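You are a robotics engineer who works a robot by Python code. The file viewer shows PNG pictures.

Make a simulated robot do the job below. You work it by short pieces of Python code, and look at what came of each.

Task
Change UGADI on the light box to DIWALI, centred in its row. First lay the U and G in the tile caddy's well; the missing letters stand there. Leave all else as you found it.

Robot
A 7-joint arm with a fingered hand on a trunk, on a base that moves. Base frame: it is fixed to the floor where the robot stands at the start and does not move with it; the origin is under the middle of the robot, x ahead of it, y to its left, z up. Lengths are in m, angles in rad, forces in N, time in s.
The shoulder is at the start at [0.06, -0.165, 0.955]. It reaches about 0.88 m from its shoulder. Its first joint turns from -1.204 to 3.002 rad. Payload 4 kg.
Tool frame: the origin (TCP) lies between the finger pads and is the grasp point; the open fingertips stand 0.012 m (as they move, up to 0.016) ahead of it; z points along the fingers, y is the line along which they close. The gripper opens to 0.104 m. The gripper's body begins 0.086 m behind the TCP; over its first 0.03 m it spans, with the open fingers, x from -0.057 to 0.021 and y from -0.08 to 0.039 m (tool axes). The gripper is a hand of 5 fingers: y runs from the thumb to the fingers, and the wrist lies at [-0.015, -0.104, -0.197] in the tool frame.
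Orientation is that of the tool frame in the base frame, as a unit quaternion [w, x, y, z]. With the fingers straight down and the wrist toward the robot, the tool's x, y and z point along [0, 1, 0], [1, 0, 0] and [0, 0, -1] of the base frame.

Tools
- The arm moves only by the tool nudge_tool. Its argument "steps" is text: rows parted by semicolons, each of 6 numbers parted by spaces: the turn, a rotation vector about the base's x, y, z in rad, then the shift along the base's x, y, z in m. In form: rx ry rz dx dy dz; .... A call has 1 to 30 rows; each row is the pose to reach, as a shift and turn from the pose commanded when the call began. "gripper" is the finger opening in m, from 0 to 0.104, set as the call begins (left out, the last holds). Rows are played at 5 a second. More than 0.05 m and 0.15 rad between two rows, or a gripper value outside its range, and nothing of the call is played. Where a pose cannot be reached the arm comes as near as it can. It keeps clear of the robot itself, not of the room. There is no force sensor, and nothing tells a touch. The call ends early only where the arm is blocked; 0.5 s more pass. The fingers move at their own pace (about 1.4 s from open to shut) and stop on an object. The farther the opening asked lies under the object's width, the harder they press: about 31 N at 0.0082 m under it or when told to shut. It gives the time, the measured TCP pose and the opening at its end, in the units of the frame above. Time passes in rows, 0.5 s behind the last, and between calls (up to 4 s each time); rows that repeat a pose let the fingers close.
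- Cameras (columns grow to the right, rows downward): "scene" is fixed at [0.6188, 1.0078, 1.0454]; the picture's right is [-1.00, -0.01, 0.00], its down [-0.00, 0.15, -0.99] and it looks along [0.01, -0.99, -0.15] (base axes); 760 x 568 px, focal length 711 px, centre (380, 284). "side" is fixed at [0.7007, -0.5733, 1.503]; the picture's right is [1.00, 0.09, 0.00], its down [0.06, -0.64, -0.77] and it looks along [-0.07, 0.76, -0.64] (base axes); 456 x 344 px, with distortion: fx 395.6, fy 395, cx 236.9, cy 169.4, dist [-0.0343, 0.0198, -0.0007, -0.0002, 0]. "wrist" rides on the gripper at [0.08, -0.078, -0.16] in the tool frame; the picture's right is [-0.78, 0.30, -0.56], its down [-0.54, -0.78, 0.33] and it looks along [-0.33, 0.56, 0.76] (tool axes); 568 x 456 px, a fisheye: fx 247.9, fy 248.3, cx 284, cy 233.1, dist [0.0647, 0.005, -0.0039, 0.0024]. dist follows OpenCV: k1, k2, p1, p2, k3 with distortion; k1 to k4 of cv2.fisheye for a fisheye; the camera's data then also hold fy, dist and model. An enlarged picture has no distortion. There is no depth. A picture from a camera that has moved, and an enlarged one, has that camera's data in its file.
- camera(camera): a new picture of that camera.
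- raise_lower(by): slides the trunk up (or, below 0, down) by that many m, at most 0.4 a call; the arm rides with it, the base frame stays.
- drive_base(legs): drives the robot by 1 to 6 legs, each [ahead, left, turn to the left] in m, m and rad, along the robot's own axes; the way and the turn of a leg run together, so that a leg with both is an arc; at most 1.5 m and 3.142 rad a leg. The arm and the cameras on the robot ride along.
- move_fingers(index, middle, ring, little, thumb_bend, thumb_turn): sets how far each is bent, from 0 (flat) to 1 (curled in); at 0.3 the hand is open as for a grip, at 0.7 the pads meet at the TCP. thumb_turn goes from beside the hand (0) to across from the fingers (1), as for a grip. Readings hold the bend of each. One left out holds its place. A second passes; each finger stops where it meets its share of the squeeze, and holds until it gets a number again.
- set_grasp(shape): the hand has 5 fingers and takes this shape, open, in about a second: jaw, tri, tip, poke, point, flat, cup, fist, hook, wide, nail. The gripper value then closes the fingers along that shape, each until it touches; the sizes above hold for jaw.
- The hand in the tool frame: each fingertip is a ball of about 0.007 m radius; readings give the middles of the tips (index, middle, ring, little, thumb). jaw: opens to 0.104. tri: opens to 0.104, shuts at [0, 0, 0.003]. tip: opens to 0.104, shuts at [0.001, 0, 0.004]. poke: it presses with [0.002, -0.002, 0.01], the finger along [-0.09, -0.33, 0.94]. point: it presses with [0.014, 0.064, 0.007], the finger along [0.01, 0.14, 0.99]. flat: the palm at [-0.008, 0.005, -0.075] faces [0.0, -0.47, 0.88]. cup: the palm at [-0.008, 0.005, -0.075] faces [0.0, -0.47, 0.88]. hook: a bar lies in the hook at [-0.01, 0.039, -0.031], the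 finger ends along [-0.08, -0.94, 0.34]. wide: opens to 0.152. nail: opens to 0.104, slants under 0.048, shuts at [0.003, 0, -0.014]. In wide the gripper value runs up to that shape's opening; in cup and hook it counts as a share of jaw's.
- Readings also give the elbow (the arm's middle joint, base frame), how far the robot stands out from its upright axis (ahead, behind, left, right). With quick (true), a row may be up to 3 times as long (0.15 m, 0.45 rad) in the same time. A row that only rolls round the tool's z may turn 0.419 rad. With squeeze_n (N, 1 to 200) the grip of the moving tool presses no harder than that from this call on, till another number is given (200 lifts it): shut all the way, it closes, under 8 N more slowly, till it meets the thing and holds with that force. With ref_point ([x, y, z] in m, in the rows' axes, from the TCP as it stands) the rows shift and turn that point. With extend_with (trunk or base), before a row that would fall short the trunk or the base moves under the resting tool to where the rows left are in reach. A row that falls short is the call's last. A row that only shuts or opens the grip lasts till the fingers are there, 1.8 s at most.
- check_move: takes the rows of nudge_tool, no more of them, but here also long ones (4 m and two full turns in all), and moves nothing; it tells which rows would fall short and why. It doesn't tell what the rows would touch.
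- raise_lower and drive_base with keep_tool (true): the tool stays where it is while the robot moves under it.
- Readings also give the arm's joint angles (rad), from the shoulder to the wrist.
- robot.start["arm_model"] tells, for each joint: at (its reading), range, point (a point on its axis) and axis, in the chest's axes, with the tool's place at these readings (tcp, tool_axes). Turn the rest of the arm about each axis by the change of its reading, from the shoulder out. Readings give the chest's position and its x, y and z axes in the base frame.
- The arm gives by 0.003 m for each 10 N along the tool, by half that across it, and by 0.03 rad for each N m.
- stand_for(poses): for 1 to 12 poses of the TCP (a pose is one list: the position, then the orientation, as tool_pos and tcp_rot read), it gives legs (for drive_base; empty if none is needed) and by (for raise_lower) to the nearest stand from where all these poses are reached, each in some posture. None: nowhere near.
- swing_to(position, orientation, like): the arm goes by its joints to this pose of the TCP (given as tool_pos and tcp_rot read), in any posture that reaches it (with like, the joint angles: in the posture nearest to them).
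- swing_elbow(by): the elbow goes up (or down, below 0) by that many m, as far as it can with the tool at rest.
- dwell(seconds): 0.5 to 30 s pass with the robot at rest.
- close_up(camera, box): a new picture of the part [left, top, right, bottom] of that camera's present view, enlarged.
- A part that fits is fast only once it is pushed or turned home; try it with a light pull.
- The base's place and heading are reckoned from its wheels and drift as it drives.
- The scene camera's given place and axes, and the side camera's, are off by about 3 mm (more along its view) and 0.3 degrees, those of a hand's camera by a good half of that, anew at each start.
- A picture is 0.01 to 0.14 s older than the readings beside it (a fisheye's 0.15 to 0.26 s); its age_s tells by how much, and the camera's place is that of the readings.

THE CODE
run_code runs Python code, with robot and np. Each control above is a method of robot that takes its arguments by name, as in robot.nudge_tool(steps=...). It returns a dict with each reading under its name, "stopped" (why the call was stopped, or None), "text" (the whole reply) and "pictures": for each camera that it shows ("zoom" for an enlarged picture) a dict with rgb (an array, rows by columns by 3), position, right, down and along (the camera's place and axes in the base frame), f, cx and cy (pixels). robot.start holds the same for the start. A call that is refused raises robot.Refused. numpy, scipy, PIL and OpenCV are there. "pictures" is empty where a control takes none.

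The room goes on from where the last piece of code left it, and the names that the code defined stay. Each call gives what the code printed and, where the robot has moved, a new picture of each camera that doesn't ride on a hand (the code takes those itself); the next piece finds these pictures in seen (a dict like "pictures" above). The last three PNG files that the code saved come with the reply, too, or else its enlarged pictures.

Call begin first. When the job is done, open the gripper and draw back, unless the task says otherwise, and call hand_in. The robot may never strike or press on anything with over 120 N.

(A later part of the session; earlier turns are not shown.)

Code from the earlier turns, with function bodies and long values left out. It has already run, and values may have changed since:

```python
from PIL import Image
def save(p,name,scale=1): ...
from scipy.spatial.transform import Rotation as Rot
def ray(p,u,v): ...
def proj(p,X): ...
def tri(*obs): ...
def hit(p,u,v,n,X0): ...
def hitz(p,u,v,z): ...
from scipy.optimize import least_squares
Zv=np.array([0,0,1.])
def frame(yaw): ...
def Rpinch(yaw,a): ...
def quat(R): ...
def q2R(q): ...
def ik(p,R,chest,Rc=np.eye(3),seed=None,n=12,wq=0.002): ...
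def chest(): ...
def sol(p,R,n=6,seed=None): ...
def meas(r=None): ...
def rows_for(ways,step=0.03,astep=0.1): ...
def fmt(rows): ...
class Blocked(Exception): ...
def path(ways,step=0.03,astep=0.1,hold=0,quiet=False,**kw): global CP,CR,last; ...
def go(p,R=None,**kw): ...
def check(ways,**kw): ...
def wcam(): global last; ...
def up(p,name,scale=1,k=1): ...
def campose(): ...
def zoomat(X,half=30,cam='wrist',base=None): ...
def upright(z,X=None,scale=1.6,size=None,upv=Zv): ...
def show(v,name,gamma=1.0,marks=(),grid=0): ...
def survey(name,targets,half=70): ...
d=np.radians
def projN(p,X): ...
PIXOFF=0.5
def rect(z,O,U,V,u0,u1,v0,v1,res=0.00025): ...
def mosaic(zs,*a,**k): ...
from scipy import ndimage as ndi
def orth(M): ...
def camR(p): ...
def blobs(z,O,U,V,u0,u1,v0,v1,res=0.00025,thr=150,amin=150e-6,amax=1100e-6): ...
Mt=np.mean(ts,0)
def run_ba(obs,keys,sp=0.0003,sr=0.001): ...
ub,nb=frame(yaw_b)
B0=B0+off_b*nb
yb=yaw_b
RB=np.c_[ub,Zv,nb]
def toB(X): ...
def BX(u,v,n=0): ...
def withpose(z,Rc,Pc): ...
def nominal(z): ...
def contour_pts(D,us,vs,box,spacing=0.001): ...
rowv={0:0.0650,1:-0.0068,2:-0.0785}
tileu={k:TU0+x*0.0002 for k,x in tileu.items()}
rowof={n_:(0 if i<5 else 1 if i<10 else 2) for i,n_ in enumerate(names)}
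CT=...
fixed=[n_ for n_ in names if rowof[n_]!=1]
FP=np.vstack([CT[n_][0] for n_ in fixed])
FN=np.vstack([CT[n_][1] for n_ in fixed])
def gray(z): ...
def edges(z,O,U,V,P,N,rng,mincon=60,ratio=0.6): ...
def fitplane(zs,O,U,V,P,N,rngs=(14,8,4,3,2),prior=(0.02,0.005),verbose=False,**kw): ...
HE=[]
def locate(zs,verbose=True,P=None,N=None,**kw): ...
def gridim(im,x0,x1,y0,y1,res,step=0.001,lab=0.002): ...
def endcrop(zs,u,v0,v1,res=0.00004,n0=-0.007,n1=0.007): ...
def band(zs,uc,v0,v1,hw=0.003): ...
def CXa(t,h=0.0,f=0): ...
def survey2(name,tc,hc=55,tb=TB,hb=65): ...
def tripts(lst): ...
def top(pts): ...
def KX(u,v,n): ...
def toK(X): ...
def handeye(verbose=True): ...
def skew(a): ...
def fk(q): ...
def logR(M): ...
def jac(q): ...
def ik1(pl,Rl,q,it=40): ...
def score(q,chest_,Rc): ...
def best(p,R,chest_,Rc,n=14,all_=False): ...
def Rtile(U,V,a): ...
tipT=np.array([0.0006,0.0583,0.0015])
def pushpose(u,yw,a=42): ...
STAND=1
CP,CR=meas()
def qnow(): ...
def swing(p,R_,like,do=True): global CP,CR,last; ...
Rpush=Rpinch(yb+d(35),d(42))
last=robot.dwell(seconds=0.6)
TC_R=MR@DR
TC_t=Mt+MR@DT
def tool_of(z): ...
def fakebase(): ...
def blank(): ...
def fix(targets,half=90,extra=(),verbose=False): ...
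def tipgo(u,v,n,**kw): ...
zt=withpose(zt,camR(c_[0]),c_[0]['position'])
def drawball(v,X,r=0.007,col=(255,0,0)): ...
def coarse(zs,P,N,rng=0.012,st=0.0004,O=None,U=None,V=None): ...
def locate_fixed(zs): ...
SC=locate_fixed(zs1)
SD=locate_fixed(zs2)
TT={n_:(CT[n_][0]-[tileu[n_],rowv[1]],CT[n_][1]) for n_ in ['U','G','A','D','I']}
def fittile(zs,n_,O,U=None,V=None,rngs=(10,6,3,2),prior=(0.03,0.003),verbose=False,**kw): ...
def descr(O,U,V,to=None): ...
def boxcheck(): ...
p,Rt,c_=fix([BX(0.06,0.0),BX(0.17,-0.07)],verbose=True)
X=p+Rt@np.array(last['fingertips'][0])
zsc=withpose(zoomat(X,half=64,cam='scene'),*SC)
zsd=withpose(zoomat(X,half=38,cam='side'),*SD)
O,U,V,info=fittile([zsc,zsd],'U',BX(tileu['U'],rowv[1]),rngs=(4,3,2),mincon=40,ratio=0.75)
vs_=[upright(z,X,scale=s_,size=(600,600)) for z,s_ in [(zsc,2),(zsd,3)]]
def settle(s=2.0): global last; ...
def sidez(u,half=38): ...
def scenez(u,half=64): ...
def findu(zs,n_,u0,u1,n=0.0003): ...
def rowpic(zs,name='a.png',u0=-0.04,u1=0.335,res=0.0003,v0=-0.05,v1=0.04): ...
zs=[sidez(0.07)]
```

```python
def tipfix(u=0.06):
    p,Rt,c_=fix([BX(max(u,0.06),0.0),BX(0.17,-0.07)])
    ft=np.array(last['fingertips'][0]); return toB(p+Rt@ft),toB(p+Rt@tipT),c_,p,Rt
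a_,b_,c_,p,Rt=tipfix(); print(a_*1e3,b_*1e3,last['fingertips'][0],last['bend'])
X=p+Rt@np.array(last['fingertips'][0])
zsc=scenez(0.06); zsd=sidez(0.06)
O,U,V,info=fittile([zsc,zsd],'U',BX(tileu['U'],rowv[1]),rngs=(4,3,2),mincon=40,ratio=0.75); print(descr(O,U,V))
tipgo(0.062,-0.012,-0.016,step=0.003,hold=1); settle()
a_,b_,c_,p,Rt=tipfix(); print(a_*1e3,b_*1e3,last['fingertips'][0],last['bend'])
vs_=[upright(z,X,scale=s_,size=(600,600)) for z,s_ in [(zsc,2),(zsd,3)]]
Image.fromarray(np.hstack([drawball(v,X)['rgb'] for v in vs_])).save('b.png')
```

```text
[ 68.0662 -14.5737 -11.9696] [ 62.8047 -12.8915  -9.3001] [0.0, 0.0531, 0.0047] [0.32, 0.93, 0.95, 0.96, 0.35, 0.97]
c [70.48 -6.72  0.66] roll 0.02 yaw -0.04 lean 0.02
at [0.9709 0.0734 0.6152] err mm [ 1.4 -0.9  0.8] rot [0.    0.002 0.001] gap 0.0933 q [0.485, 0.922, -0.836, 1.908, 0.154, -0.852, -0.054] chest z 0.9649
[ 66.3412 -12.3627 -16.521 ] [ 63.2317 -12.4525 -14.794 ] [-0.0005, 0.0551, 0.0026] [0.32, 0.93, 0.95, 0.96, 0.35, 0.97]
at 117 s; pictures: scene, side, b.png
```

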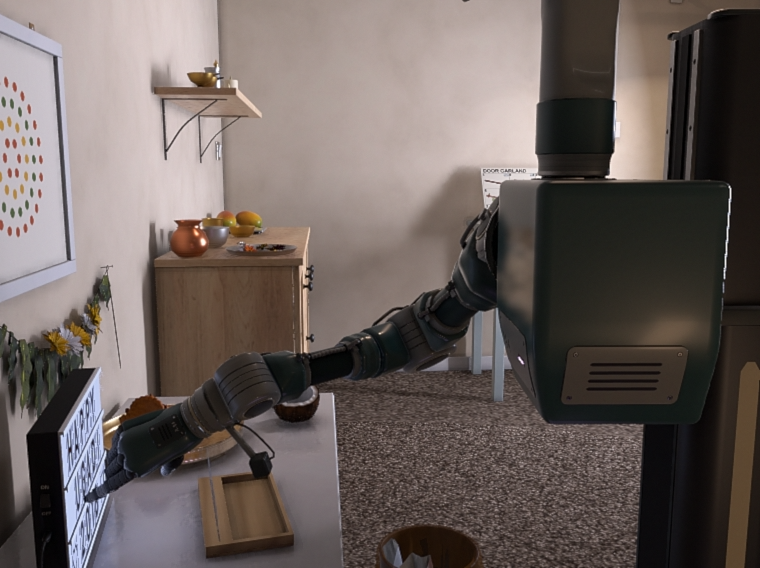

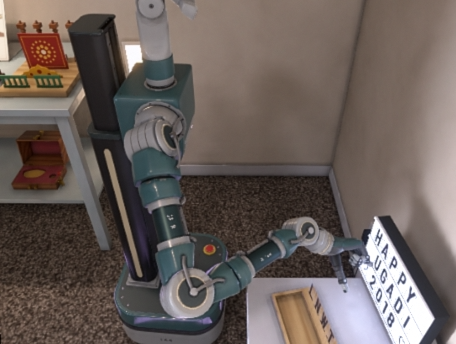

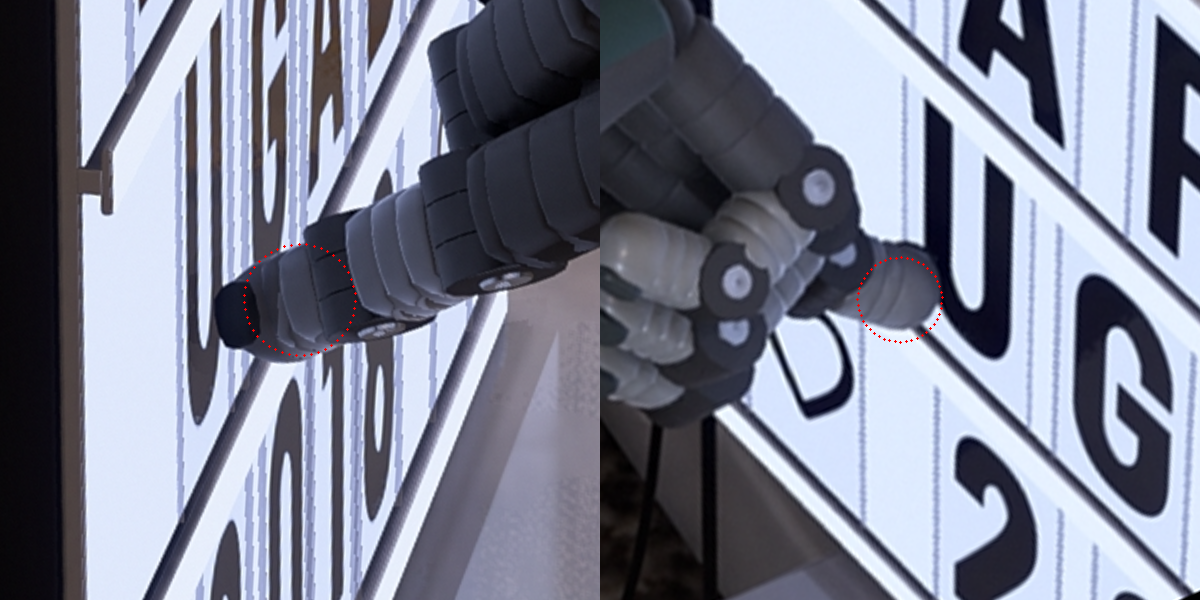

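```python
def toolcam(z):
    # the same picture with the camera placed in the tool frame
    return withpose(z,TC_R,TC_t)
def handview(z,Xt,mmpx=0.05,size=(500,500),upv=np.array([-1.,0,0])):
    zz=toolcam(z); s=np.linalg.norm(Xt-TC_t)/(mmpx*1e-3)/zz['f']; return upright(zz,Xt,scale=s,size=size,upv=upv)
pm,Rm=meas()
zt2=zoomat(pm+Rm@tipT,half=48)
va_,vb_=handview(zt,tipT),handview(zt2,tipT)
Image.fromarray(np.hstack([drawball(v,tipT)['rgb'] for v in (va_,vb_)])).save('a.png')
```

```text
at 119 s; pictures: a.png
```

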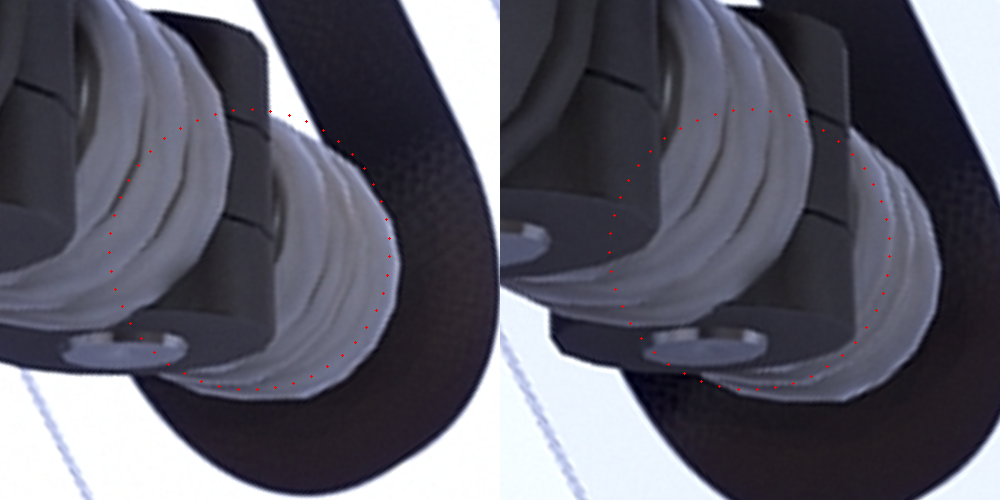

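```python
tipgo(0.062,-0.012,-0.025,quiet=True,gripper=0.08,hold=3)
tipgo(0.173,-0.012,-0.025,quiet=True,gripper=0.104,hold=3)
tipgo(0.173,-0.012,-0.014,step=0.005,quiet=True); settle()
a_,b_,c_,p,Rt=tipfix(0.1); print(a_*1e3,b_*1e3,last['fingertips'][0],last['bend'])
X=p+Rt@tipT
zt3=zoomat(X,half=48); zsc=scenez(0.17); zsd=sidez(0.17)
vs_=[upright(z,X,scale=s_,size=(500,500)) for z,s_ in [(zsc,2.5),(zsd,3)]]
Image.fromarray(np.hstack([drawball(handview(zt3,tipT),tipT)['rgb']]+[drawball(v,X)['rgb'] for v in vs_])).save('a.png')
```

```text
[177.459  -12.4526 -14.7631] [174.044  -12.2181 -13.7371] [-0.0007, 0.0555, 0.0033] [0.32, 0.93, 0.95, 0.96, 0.33, 0.97]
at 127 s; pictures: scene, side, a.png
```

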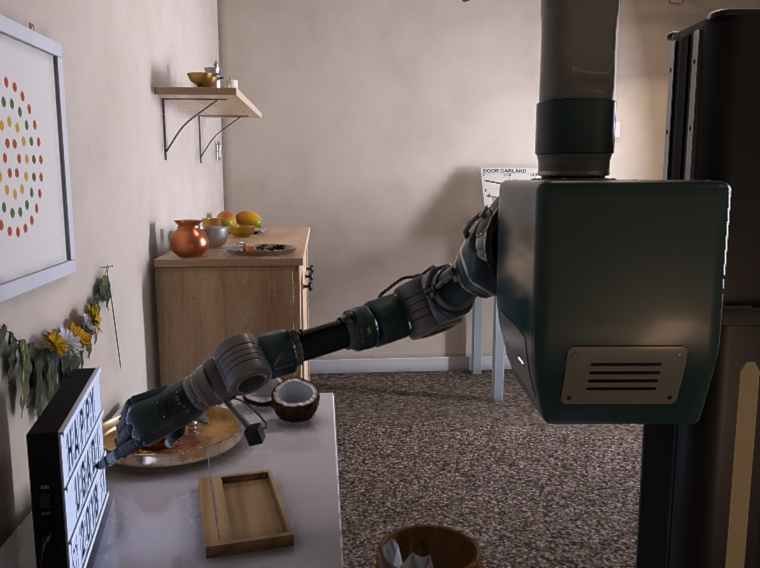

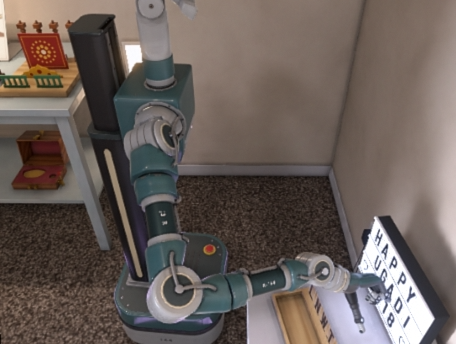

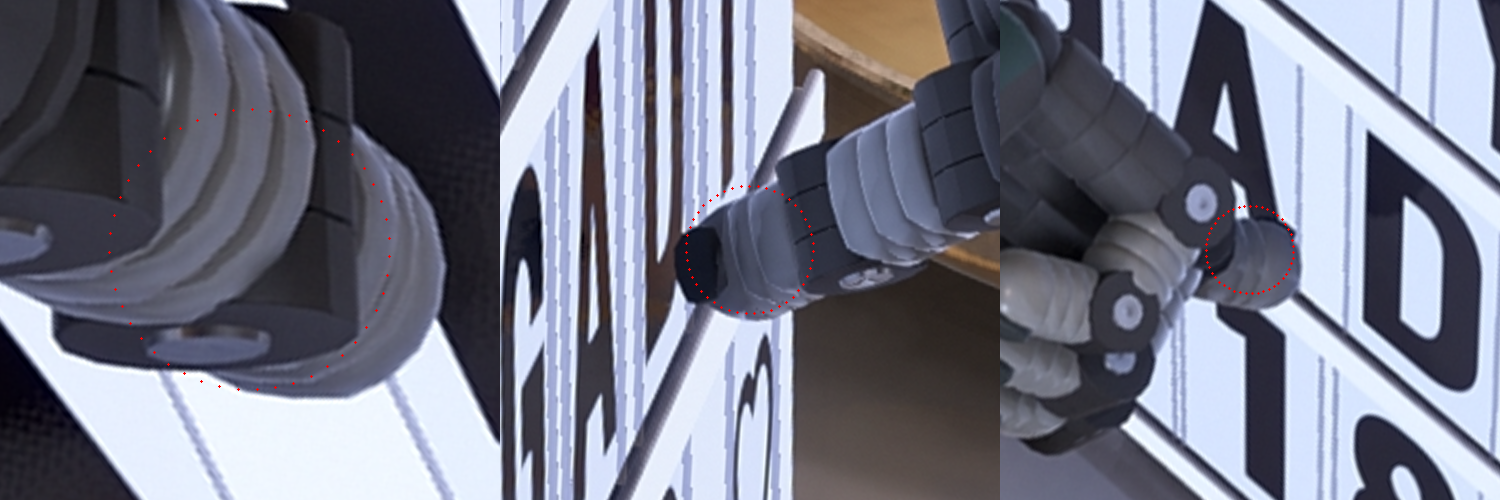

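```python
tipT=np.array([0.0006,0.0583,0.0015])
tipgo(0.1725,-0.012,-0.0083,step=0.002,quiet=True); settle()
a_,b_,c_,p,Rt=tipfix(0.1); print(a_*1e3,b_*1e3,last['fingertips'][0],last['bend'],boxcheck())
tipgo(0.1475,-0.012,-0.008,step=0.003,quiet=True); settle()
a_,b_,c_,p,Rt=tipfix(0.1); print(a_*1e3,b_*1e3,last['fingertips'][0],last['bend'],boxcheck())
zs=[sidez(0.07),sidez(0.2)]; rowpic(zs)
```

```text
POOR FIX {'n': 1721, 'of': 1805, 'rms': 0.3337594649696231, 'bias': np.float64(0.033370929575707343), 'x': array([-0.0038,  0.0177, -0.0005,  0.0024, -0.002 ,  0.0021,  0.0334]), 'sd': array([0.0001, 0.0003, 0.0002, 0.    , 0.    , 0.    , 0.012 ])}
[174.2105 -15.5737 -11.0285] [172.4042 -13.7356  -9.3918] [0.0016, 0.0559, 0.0031] [0.31, 0.93, 0.95, 0.96, 0.33, 0.98] c [149.99  -0.02   0.38] roll 0.02 yaw 0.10 lean 0.03 n1915
[149.397  -13.4152  -8.5498] [146.9393 -12.6488  -7.8337] [0.0001, 0.0563, 0.0032] [0.33, 0.93, 0.95, 0.96, 0.3, 0.97] c [150.54  -0.1    1.24] roll -0.66 yaw 0.09 lean -0.09 n1526
at 139 s; pictures: scene, side, a.png
```

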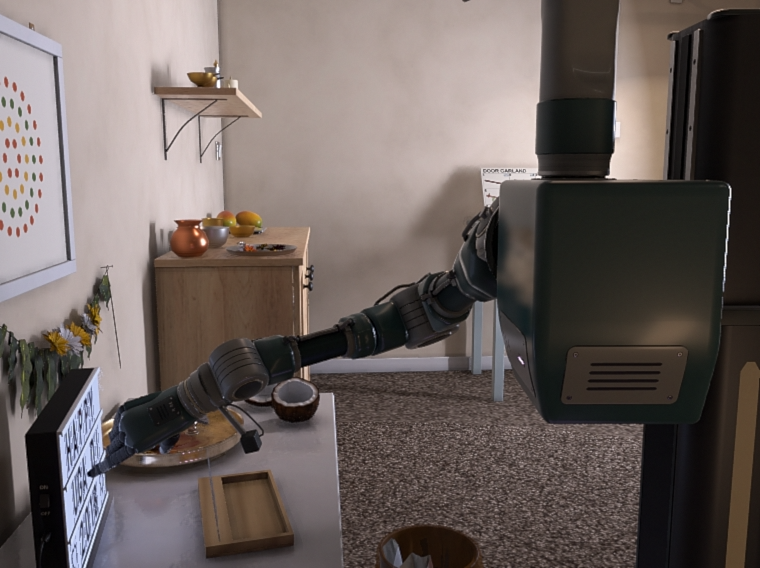

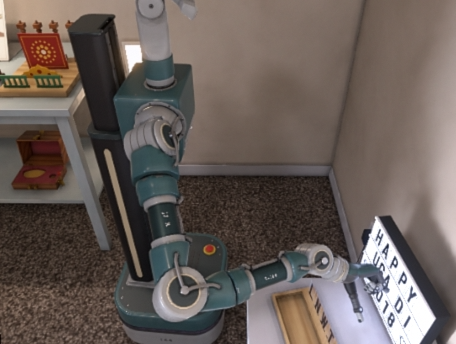

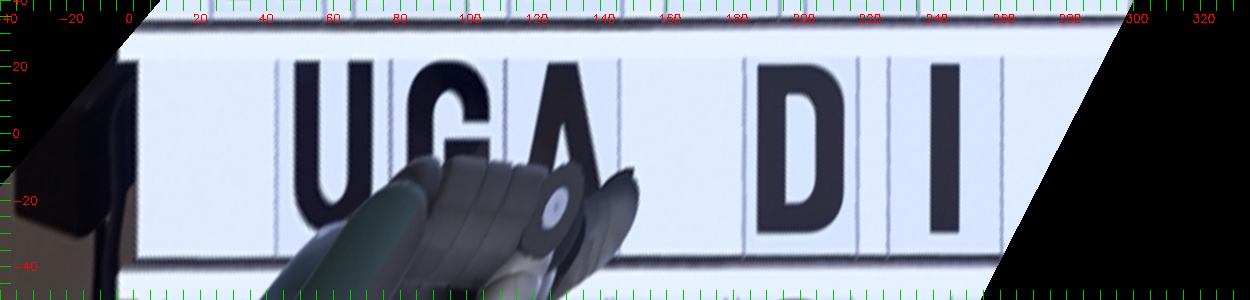

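```python
def boxpose(verbose=True):
    zs=[withpose(zoomat(X_,half=64,cam='scene'),*SC) for X_ in [BX(0.15,0.07),BX(0.1,-0.07)]]+[withpose(zoomat(X_,half=50,cam='side'),*SD) for X_ in [BX(0.1,0.03),BX(0.2,-0.02)]]
    O,U,V,info=fitplane(zs,B0,ub,Zv,FP,FN,prior=(0.02,0.005),rngs=(8,5,3,3,2),mincon=40,ratio=0.75)
    if verbose: print('box',descr(O+0.15*U,U,V),'n %d/%d rms %.2f'%(info['n'],info['of'],info['rms']))
    return O,U,V,zs
O,U,V,zs=boxpose()
zq=scenez(0.14)
tipgo(0.1485,-0.012,-0.013,step=0.002,quiet=True); settle()
O,U,V,zs=boxpose(); print(last['fingertips'][0])
Image.fromarray(np.hstack([zq['rgb'],scenez(0.14)['rgb']])).save('a.png')
```

```text
box c [149.95   0.52   2.88] roll 0.02 yaw 0.09 lean 1.04 n 3483/3840 rms 0.31
box c [150.03  -0.08   0.45] roll -0.01 yaw 0.07 lean -0.03 n 3790/3822 rms 0.20
[0.0006, 0.0585, 0.0025]
at 142 s; pictures: scene, side, a.png
```

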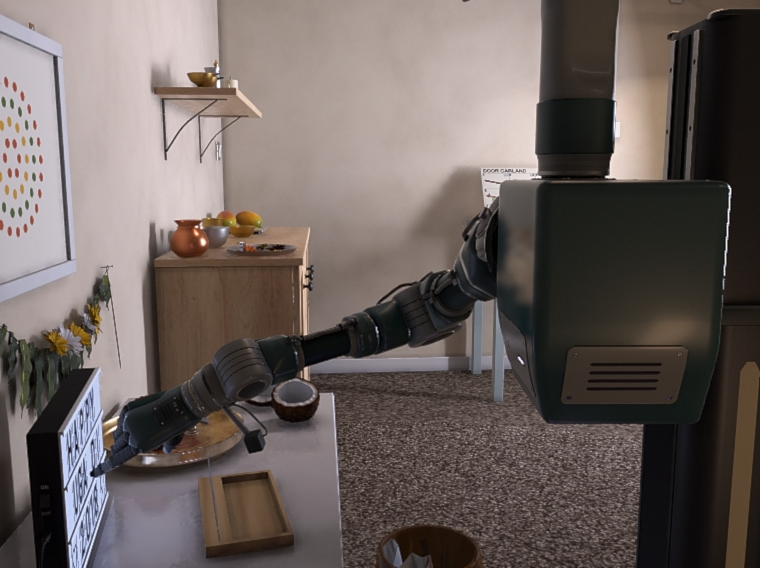

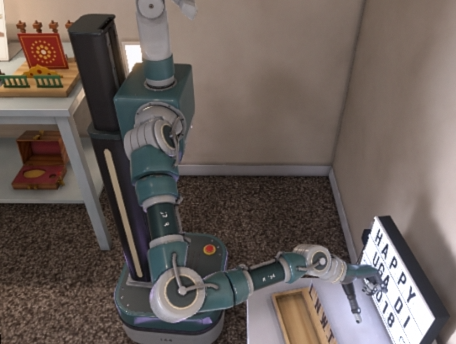

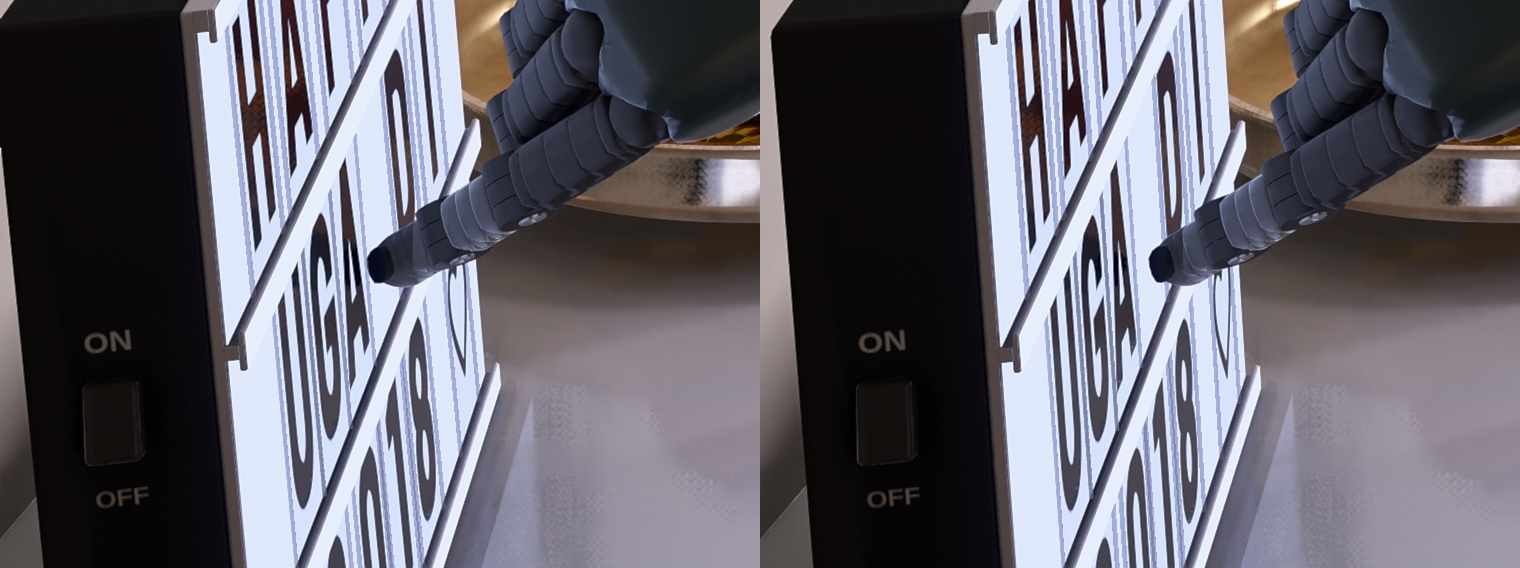

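```python
tipgo(0.1485,-0.012,-0.022,step=0.005,quiet=True); settle()
def tipshot():
    pm,Rm=meas(); return drawball(handview(zoomat(pm+Rm@tipT,half=48,base=fakebase()),tipT,mmpx=0.06,size=(380,380)),tipT)['rgb']
ims=[tipshot()]; print(last['fingertips'][0],last['bend'],last['finger_gap'])
settle(8); ims.append(tipshot()); print(last['fingertips'][0],last['bend'],last['finger_gap'])
last=robot.move_fingers(index=0.33,thumb_bend=0.33); settle(1); ims.append(tipshot()); print(last['fingertips'][0],last['bend'],last['finger_gap'],last['shape'])
settle(8); ims.append(tipshot()); print(last['fingertips'][0],last['bend'],last['finger_gap'])
tipgo(0.11,-0.012,-0.022,step=0.005,quiet=True);tipgo(0.1485,-0.012,-0.022,step=0.005,quiet=True); settle(8); ims.append(tipshot()); print(last['fingertips'][0],last['bend'],last['finger_gap'])
Image.fromarray(np.hstack(ims)).save('a.png')
```

```text
[0.0006, 0.0585, 0.0025] [0.3, 0.93, 0.95, 0.96, 0.3, 0.97] 0.1039
[0.0006, 0.0585, 0.0025] [0.3, 0.93, 0.95, 0.96, 0.3, 0.97] 0.1039
[0.0058, 0.0555, 0.0043] [0.33, 0.93, 0.95, 0.96, 0.35, 0.98] 0.0962 fingers
[0.0058, 0.0555, 0.0043] [0.33, 0.93, 0.95, 0.96, 0.35, 0.98] 0.0962
[0.0058, 0.0555, 0.0043] [0.33, 0.93, 0.95, 0.96, 0.35, 0.98] 0.0962
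at 174 s; pictures: scene, side, a.png
```

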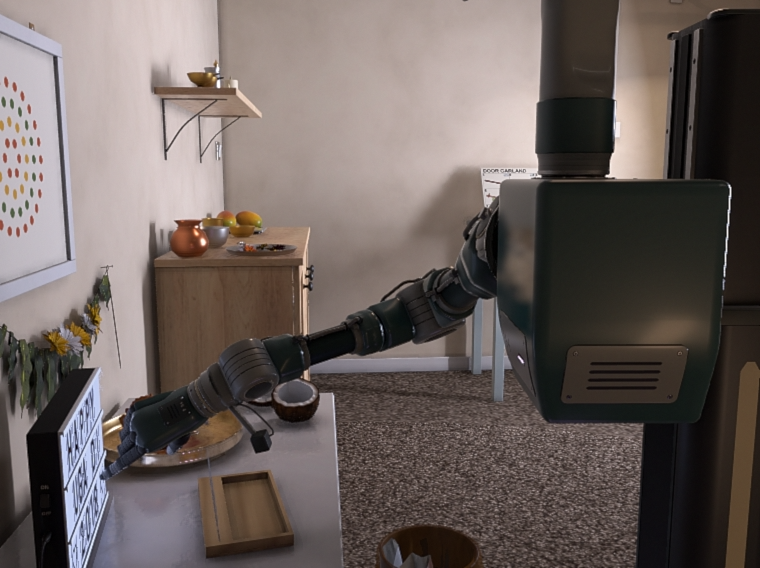

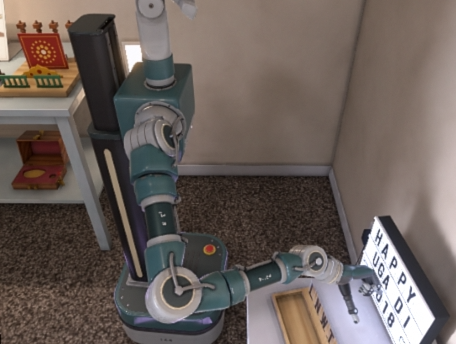

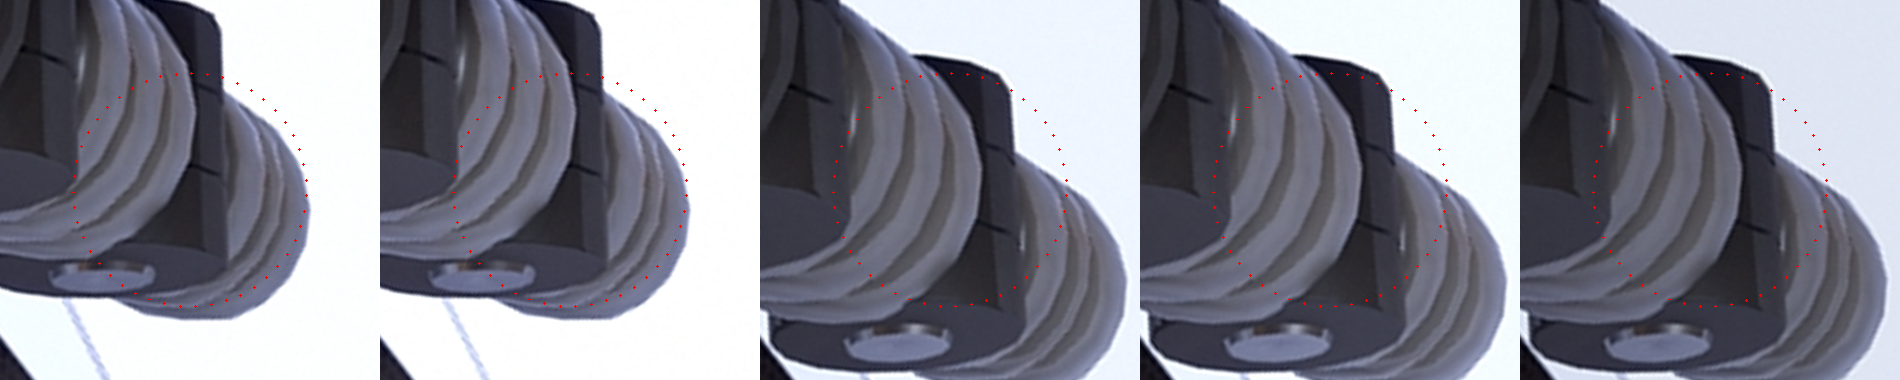

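```python
def edges3(z,X,Nw,Tw,rng,mincon=60,ratio=0.6):
    q=projN(z,X); t=projN(z,X+1e-4*Tw)-q; t/=np.linalg.norm(t,axis=1)[:,None]
    m=np.stack([t[:,1],-t[:,0]],1); dn=projN(z,X+1e-4*Nw)-q; m*=np.sign((m*dn).sum(1))[:,None]
    H,W=z['rgb'].shape[:2]; mg=rng+5
    ok=(q[:,0]>mg)&(q[:,0]<W-mg)&(q[:,1]>mg)&(q[:,1]<H-mg)&((X-z['position'])@z['along']>0.02)
    idx=np.nonzero(ok)[0]
    if len(idx)==0: return idx,np.zeros((0,2)),np.zeros((0,2))
    q=q[idx];m=m[idx]; s=np.arange(-rng-3,rng+3.01,0.25)
    S_=q[:,None,:]+s[None,:,None]*m[:,None,:]-PIXOFF
    val=ndi.map_coordinates(gray(z),[S_[...,1],S_[...,0]],order=1)
    g=ndi.gaussian_filter1d(val,2.5,axis=1,order=1); g2=g*np.exp(-0.5*(s/(1.5*rng))**2); g2[:,:12]=-1; g2[:,-12:]=-1
    j=g2.argmax(1); j=np.clip(j,12,len(s)-13); ar=np.arange(len(j))
    lo=val[ar,j-11];hi=val[ar,j+11]
    a,b,c=g[ar,j-1],g[ar,j],g[ar,j+1]; dl=np.clip(0.5*(a-c)/np.minimum(a-2*b+c,-1e-6),-1,1)
    good=(hi-lo>mincon)&(lo<ratio*hi)&(j>12)&(j<len(s)-13)
    return idx[good],(q+(s[j]+dl*0.25)[:,None]*m)[good],m[good]
def fit3(zs,X,Nw,Tw,rngs=(14,8,4,3,2),prior=(0.02,0.005),bias=(0,0.5),x0=None,**kw):
    c=X.mean(0); x=np.zeros(7) if x0 is None else x0.copy()
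    def tr(x): Rm=Rot.from_rotvec(x[:3]).as_matrix(); return Rm,c+x[3:6]-Rm@c
    for rng in rngs:
        Rm,t=tr(x); ee=[(z,)+edges3(z,X@Rm.T+t,Nw@Rm.T,Tw@Rm.T,rng,**kw) for z in zs]; ee=[e for e in ee if len(e[1])]
        if not ee: raise RuntimeError('no edges')
        def f(x):
            Rm,t=tr(x)
            return np.r_[np.concatenate([(((projN(z,X[i]@Rm.T+t)-q)*m).sum(1)+x[6])/0.3 for z,i,q,m in ee]),x[:3]/prior[0],x[3:6]/prior[1],(x[6]-bias[0])/bias[1]]
        r=least_squares(f,x,x_scale=[1e-3]*6+[0.3],loss='cauchy',f_scale=max(1,rng/3)); x=r.x
    rr=r.fun[:-7]*0.3; inl=np.abs(rr)<0.8
    info={'n':int(inl.sum()),'of':len(rr),'rms':float(np.sqrt(np.mean(rr[inl]**2))),'bias':float(x[6]),'x':x,'sd':np.sqrt(np.diag(np.linalg.inv(r.jac.T@r.jac))),'ee':ee,'res':rr}
    return tr(x)+(info,)
def model(O,U,V,P,N): return O+P[:,:1]*U+P[:,1:]*V,N[:,:1]*U+N[:,1:]*V,-N[:,1:]*U+N[:,:1]*V
for n_ in fixed: TT[n_]=(CT[n_][0]-[tileu[n_],rowv[rowof[n_]]],CT[n_][1])
POSE={n_:(BX(tileu[n_],rowv[rowof[n_]]),ub.copy(),Zv.copy()) for n_ in fixed}
POSE0={k:v for k,v in POSE.items()}
def setref():
    global REF
    ms=[model(*POSE[n_],*TT[n_]) for n_ in POSE]; REF=tuple(np.vstack([m[i] for m in ms]) for i in range(3))
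def fixedviews():
    return [withpose(zoomat(X_,half=64,cam='scene'),*SC) for X_ in [BX(0.15,0.07),BX(0.1,-0.07)]]+[withpose(zoomat(X_,half=38,cam='side'),*SD) for X_ in [BX(0.07,0.06),BX(0.2,0.06),BX(0.2,-0.06),BX(0.07,-0.07)]]
def refit(zs,keys=None,verbose=True,rngs=(4,3,2),**kw):
    kw=kw or dict(mincon=40,ratio=0.75)
    for n_ in keys or list(POSE):
        O,U,V=POSE[n_]
        try: Rm,t,info=fit3(zs,*model(O,U,V,*TT[n_]),rngs=rngs,prior=(0.01,0.001),**kw)
        except RuntimeError: print(n_,'not seen'); continue
        if info['n']>80: POSE[n_]=(Rm@O+t,Rm@U,Rm@V)
        if verbose: print(n_,descr(*POSE[n_]),'was u %.2f'%(tileu.get(n_,0)*1e3),info['n'],round(info['rms'],2))
    setref()
def locate(zs,verbose=True,rngs=(14,8,4,3,2),**kw):
    Rc,Pc=nominal(zs[0]); zz=[withpose(z,Rc,Pc) for z in zs]
    Rm,t,info=fit3(zz,*REF,prior=(0.01,0.003),rngs=rngs,**kw)
    Rc2=Rm.T@Rc;Pc2=Rm.T@(Pc-t)
    if verbose: print('fit n %d/%d rms %.2f'%(info['n'],info['of'],info['rms']),(info['x'][:6]*1e3).round(2),'sd',(info['sd'][:6]*1e3).round(2))
    if info['n']>200 and info['rms']<0.15: HE.append((camR(zs[0]),zs[0]['position'].copy(),Rc2,Pc2,info['n'],STAND))
    info.pop('ee');info.pop('res')
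    return [withpose(z,Rc2,Pc2) for z in zz],info
tipgo(0.1485,-0.012,-0.06,step=0.01,quiet=True); settle()
refit(fixedviews())
p,Rt,c_=fix([BX(0.06,0.0),BX(0.17,-0.07)],verbose=True)
tipT=np.array(last['fingertips'][0]); X=p+Rt@tipT
zsc=withpose(zoomat(X,half=64,cam='scene'),*SC); zsd=withpose(zoomat(X,half=38,cam='side'),*SD)
vs_=[upright(z,X,scale=s_,size=(600,600)) for z,s_ in [(zsc,4),(zsd,7)]]
Image.fromarray(np.hstack([drawball(v,X)['rgb'] for v in vs_])).save('a.png'); print(toB(X))
```

```text
H c [39.13 64.97  0.29] roll 0.02 yaw 0.13 lean 0.06 was u 39.20 444 0.09
A1 c [81.75 64.96  0.34] roll 0.04 yaw 0.15 lean -0.03 was u 81.80 469 0.11
P1 c [128.35  64.96   0.31] roll 0.05 yaw 0.17 lean -0.09 was u 128.40 625 0.1
P2 c [175.48  64.98   0.39] roll -0.00 yaw 0.27 lean -0.06 was u 175.50 557 0.1
Y c [217.08  64.96   0.6 ] roll -0.10 yaw 0.31 lean 0.05 was u 217.10 533 0.11
h1 c [ 25.06 -78.56   0.36] roll -0.04 yaw 0.08 lean 0.10 was u 25.10 473 0.12
2 c [ 80.16 -78.52   0.39] roll -0.07 yaw 0.13 lean -0.03 was u 80.20 521 0.11
0 c [123.56 -78.5    0.43] roll -0.01 yaw 0.21 lean -0.04 was u 123.60 855 0.1
1 c [159.8 -78.5   0.5] roll -0.01 yaw 0.22 lean 0.01 was u 159.80 428 0.07
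8 c [197.17 -78.53   0.57] roll -0.01 yaw 0.25 lean -0.03 was u 197.20 457 0.11
h2 c [261.3  -78.55   0.66] roll 0.04 yaw 0.26 lean -0.07 was u 261.30 169 0.11
fit n 2029/2037 rms 0.08 [ 0.38  0.61  1.09 -0.33 -0.59  1.16] sd [0.09 0.29 0.15 0.02 0.01 0.01]
[ 0.1488 -0.0184 -0.0622]
at 178 s; pictures: scene, side, a.png
```

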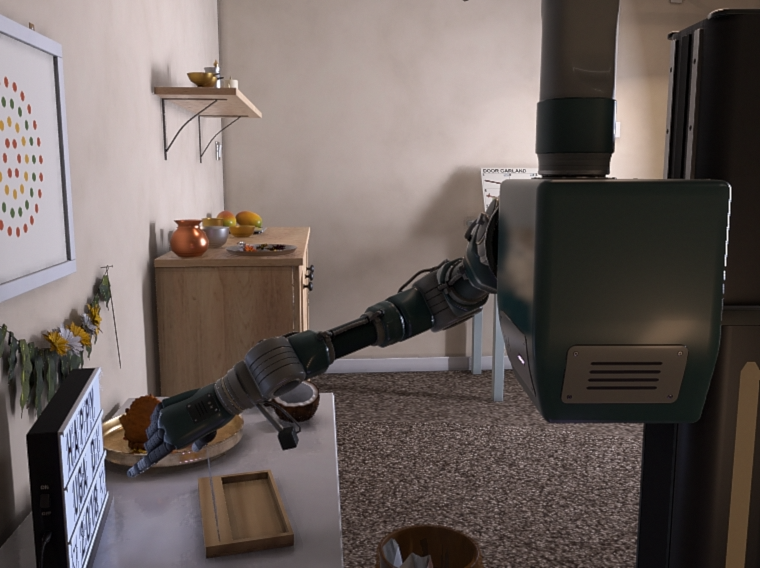

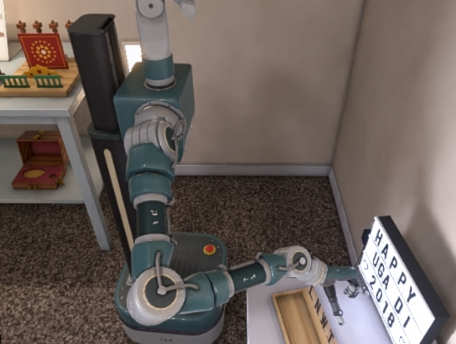

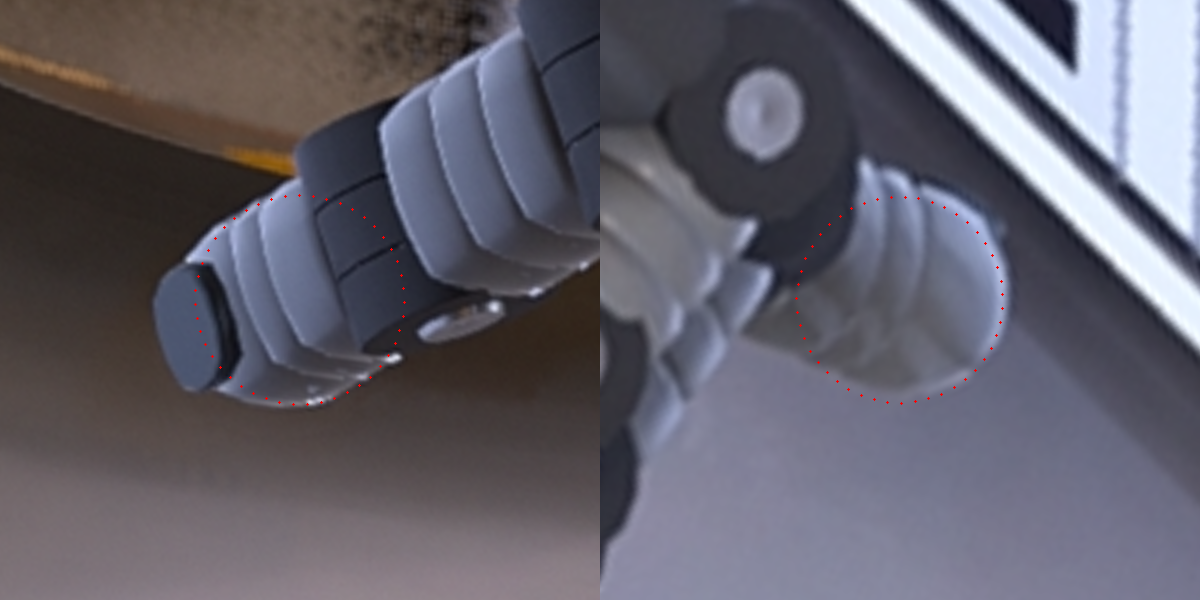

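```python
LOC={n_:np.array([tileu[n_],rowv[rowof[n_]],0]) for n_ in fixed}
def updatebox():
    global B0,ub,nb,yb,RB
    A=np.array([LOC[n_] for n_ in fixed]); Bw=np.array([POSE[n_][0] for n_ in fixed])
    def f(x):
        u,n=frame(x[2]); return ((np.r_[x[:2],B0[2]]+A[:,:1]*u+A[:,1:2]*Zv-Bw)[:,:2]).ravel()*1e3
    x=least_squares(f,np.r_[B0[:2],yb],x_scale=1e-3).x
    B0=np.r_[x[:2],B0[2]]; yb=x[2]; ub,nb=frame(yb); RB=np.c_[ub,Zv,nb]
    print('box origin',(B0*1e3).round(2),'yaw %.3f'%np.degrees(yb),'resid',np.abs(f(x)).max().round(2))
print(B0,np.degrees(yb)); BORIG=(B0.copy(),yb); updatebox()
OFF=np.zeros(3)
def tipgo(u,v,n,**kw): return go(BX(u,v,n)-Rpush@tipT-OFF,Rpush,**kw)
def tipfix(u=0.06,upd=True):
    global OFF
    p,Rt,c_=fix([BX(np.clip(u-0.04,0.06,0.2),0.0),BX(0.17,-0.07)])
    X=p+Rt@tipT
    if upd: OFF=X-(CP+CR@tipT)
    print('tip',(toB(X)*1e3).round(2),'off',(OFF@RB*1e3).round(2),last['fingertips'][0]); return toB(X),c_
def lean():
    zs=[withpose(zoomat(BX(0.15,0.07),half=64,cam='scene'),*SC)]
    Rm,t,info=fit3(zs,*REF,prior=(0.01,0.002),rngs=(10,6,3,2),mincon=40,ratio=0.75)
    X=BX(0.15,0.065); return round(float((Rm@X+t-X)@nb*1e3),2)
VP=-0.012
tipgo(0.153,VP,-0.03,quiet=True); tipgo(0.153,VP,-0.013,step=0.005,quiet=True); settle(); tipfix(0.15)
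tipgo(0.153,VP,-0.0091,step=0.001,quiet=True); settle(); tipfix(0.15,upd=False); print('top moved',lean())
tipgo(0.125,VP,-0.0091,step=0.003,quiet=True); settle(); tipfix(0.12,upd=False); print('top moved',lean())
zs=[sidez(0.05),sidez(0.15)]; rowpic(zs,u1=0.2,res=0.0002); print(findu(zs,'U',-0.01,0.07))
```

```text
[1.0102 0.1814 0.625 ] 13.26454728923279
box origin [1010.46  181.47  625.  ] yaw 13.347 resid 0.12
tip [152.18 -13.04 -12.87] off [-0.82 -1.04  0.13] [0.0058, 0.0555, 0.0043]
tip [153.3  -11.7   -9.28] off [-0.82 -1.04  0.13] [0.0058, 0.0555, 0.0043]
top moved -0.17
tip [125.8  -11.31  -9.41] off [-0.82 -1.04  0.13] [0.0058, 0.0555, 0.0043]
top moved 0.11
(np.float64(0.04699999999999998), np.float64(109.61955977116388))
at 189 s; pictures: scene, side, a.png
```

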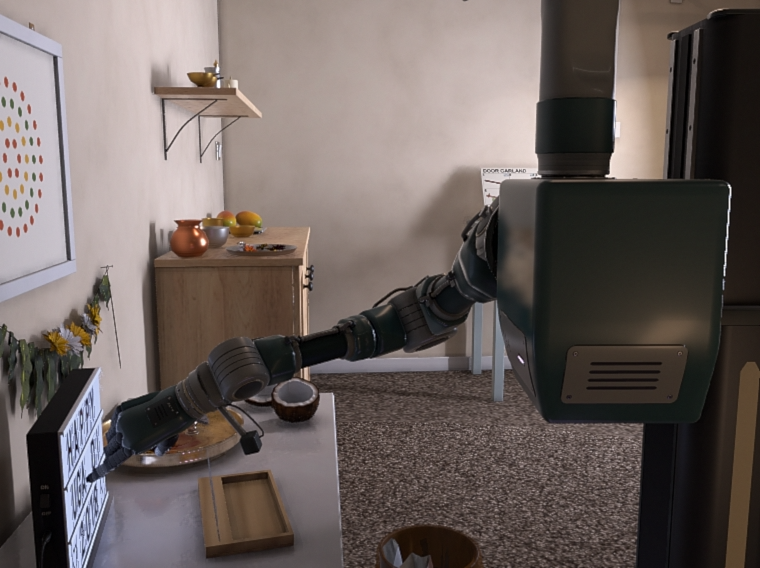

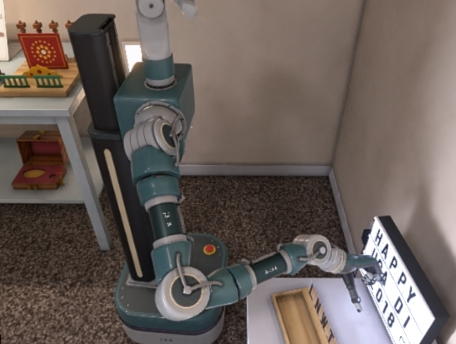

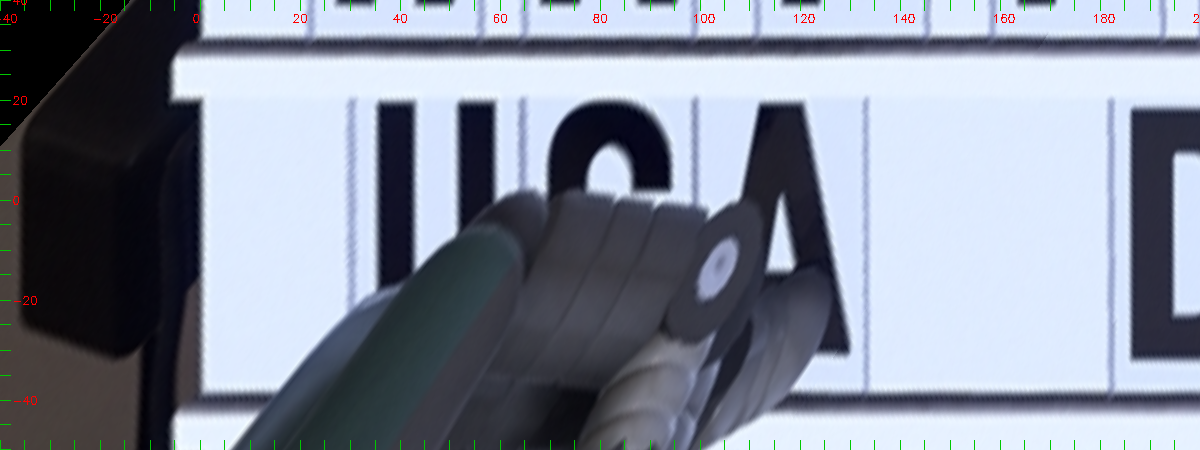

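```python
tipgo(0.128,VP,-0.04,step=0.006,quiet=True)
c,Rc=chest()
for yw,a in [(35,42),(55,42),(60,42),(60,50),(70,45),(85,42),(100,42)]:
    R_=Rpinch(yb+d(yw),d(a)); q=qnow(); out=[]
    for u in [0.14,0.08,0.03]:
        q=ik1(Rc.T@(BX(u,VP,-0.009)-R_@tipT-c),Rc.T@R_,q); out.append(None if q is None else q.round(2).tolist())
        if q is None: break
    print(yw,a,out,'cam',toB(BX(0.1,VP,-0.009)+R_@(Mt-tipT)).round(3))
```

```text
35 42 [[0.54, 1.02, -0.83, 1.76, 0.32, -0.65, -0.15], [0.51, 0.93, -0.83, 1.86, 0.2, -0.81, -0.09], [0.51, 0.83, -0.85, 1.92, 0.11, -0.94, -0.06]] cam [ 0.036  0.042 -0.216]
55 42 [[1.07, 1.17, -1.51, 1.58, 1.11, -0.17, -0.82], [0.84, 1.11, -1.24, 1.72, 0.69, -0.34, -0.47], [0.75, 1.03, -1.14, 1.81, 0.5, -0.48, -0.34]] cam [ 0.111  0.042 -0.226]
60 42 [[1.71, 1.03, -2.44, 1.52, 1.28, 0.18, -0.7], [1.05, 1.13, -1.5, 1.66, 0.98, -0.2, -0.71], [0.87, 1.06, -1.27, 1.76, 0.67, -0.36, -0.49]] cam [ 0.129  0.042 -0.224]
60 50 [[1.09, 1.13, -1.45, 1.45, 1.91, -0.38, -1.58], [1.23, 1.1, -1.66, 1.6, 1.47, -0.27, -1.05], [1.22, 1.06, -1.66, 1.71, 0.99, -0.31, -0.54]] cam [ 0.134  0.066 -0.216]
70 45 [[1.76, 0.93, -2.57, 1.34, 0.64, 0.43, -0.03], [1.73, 0.95, -2.45, 1.51, 0.7, 0.23, -0.13], [1.62, 0.97, -2.25, 1.63, 0.74, 0.06, -0.24]] cam [ 0.167  0.051 -0.213]
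85 42 [[1.66, 0.84, -2.57, 1.07, 0.52, 0.79, -0.02], [1.71, 0.85, -2.54, 1.29, 0.54, 0.6, -0.07], [1.71, 0.84, -2.48, 1.43, 0.58, 0.45, -0.13]] cam [ 0.218  0.042 -0.192]
100 42 [[1.49, 0.68, -2.53, 0.62, 0.44, 1.22, 0.02], [1.62, 0.71, -2.55, 0.96, 0.42, 0.98, -0.02], [1.67, 0.71, -2.54, 1.15, 0.43, 0.82, -0.04]] cam [ 0.261  0.042 -0.155]
at 190 s; pictures: scene, side
```

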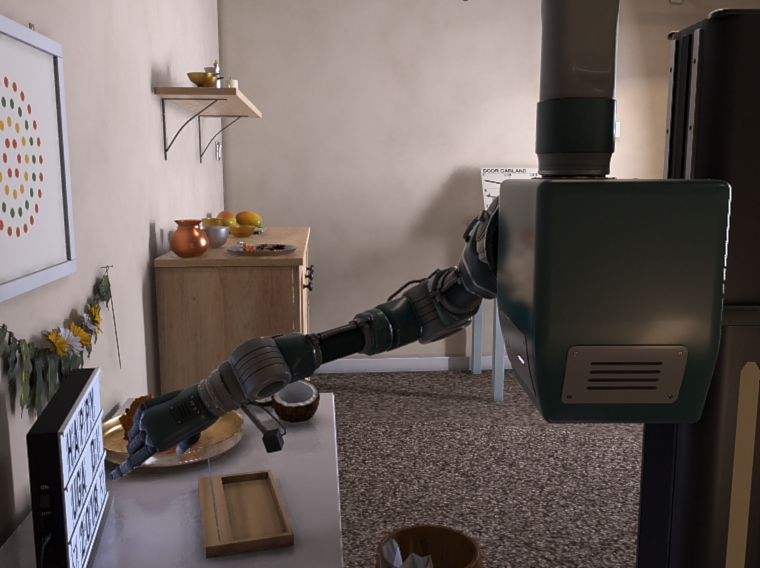

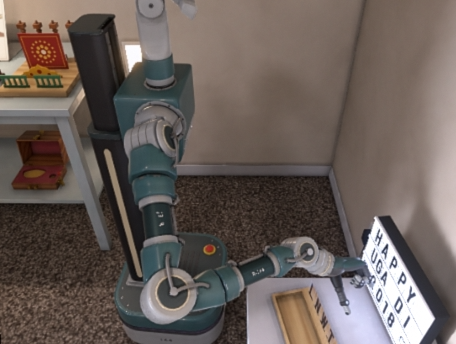

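```python
tipgo(0.128,VP,-0.075,quiet=True)
last=robot.move_fingers(index=0.15); settle(6); print(last['fingertips'],last['bend'])
tipT=np.array(last['fingertips'][0])
tipgo(0.142,VP,-0.05,quiet=True); settle()
_,c_=tipfix(0.1); p,Rt=tool_of(c_[0]); X=p+Rt@tipT
zsc=withpose(zoomat(X,half=64,cam='scene'),*SC); zsd=withpose(zoomat(X,half=38,cam='side'),*SD); zt=withpose(zoomat(X,half=48),camR(c_[0]),c_[0]['position'])
vs_=[upright(z,X,scale=s_,size=(600,600)) for z,s_ in [(zsc,4),(zsd,7),(zt,2.2)]]
Image.fromarray(np.hstack([drawball(v,X)['rgb'] for v in vs_])).save('a.png'); print(toB(X))
```

```text
[[0.0085, 0.0769, -0.0063], [-0.0075, -0.0039, -0.0466], [-0.0251, -0.0075, -0.0556], [-0.0374, -0.0083, -0.0619], [0.0002, -0.0557, 0.0029]] [0.16, 0.93, 0.95, 0.96, 0.35, 0.97]
tip [140.54 -13.43 -51.08] off [-2.27 -2.47 -0.94] [0.0077, 0.0785, -0.0067]
[ 0.1405 -0.0134 -0.0511]
at 201 s; pictures: scene, side, a.png
```

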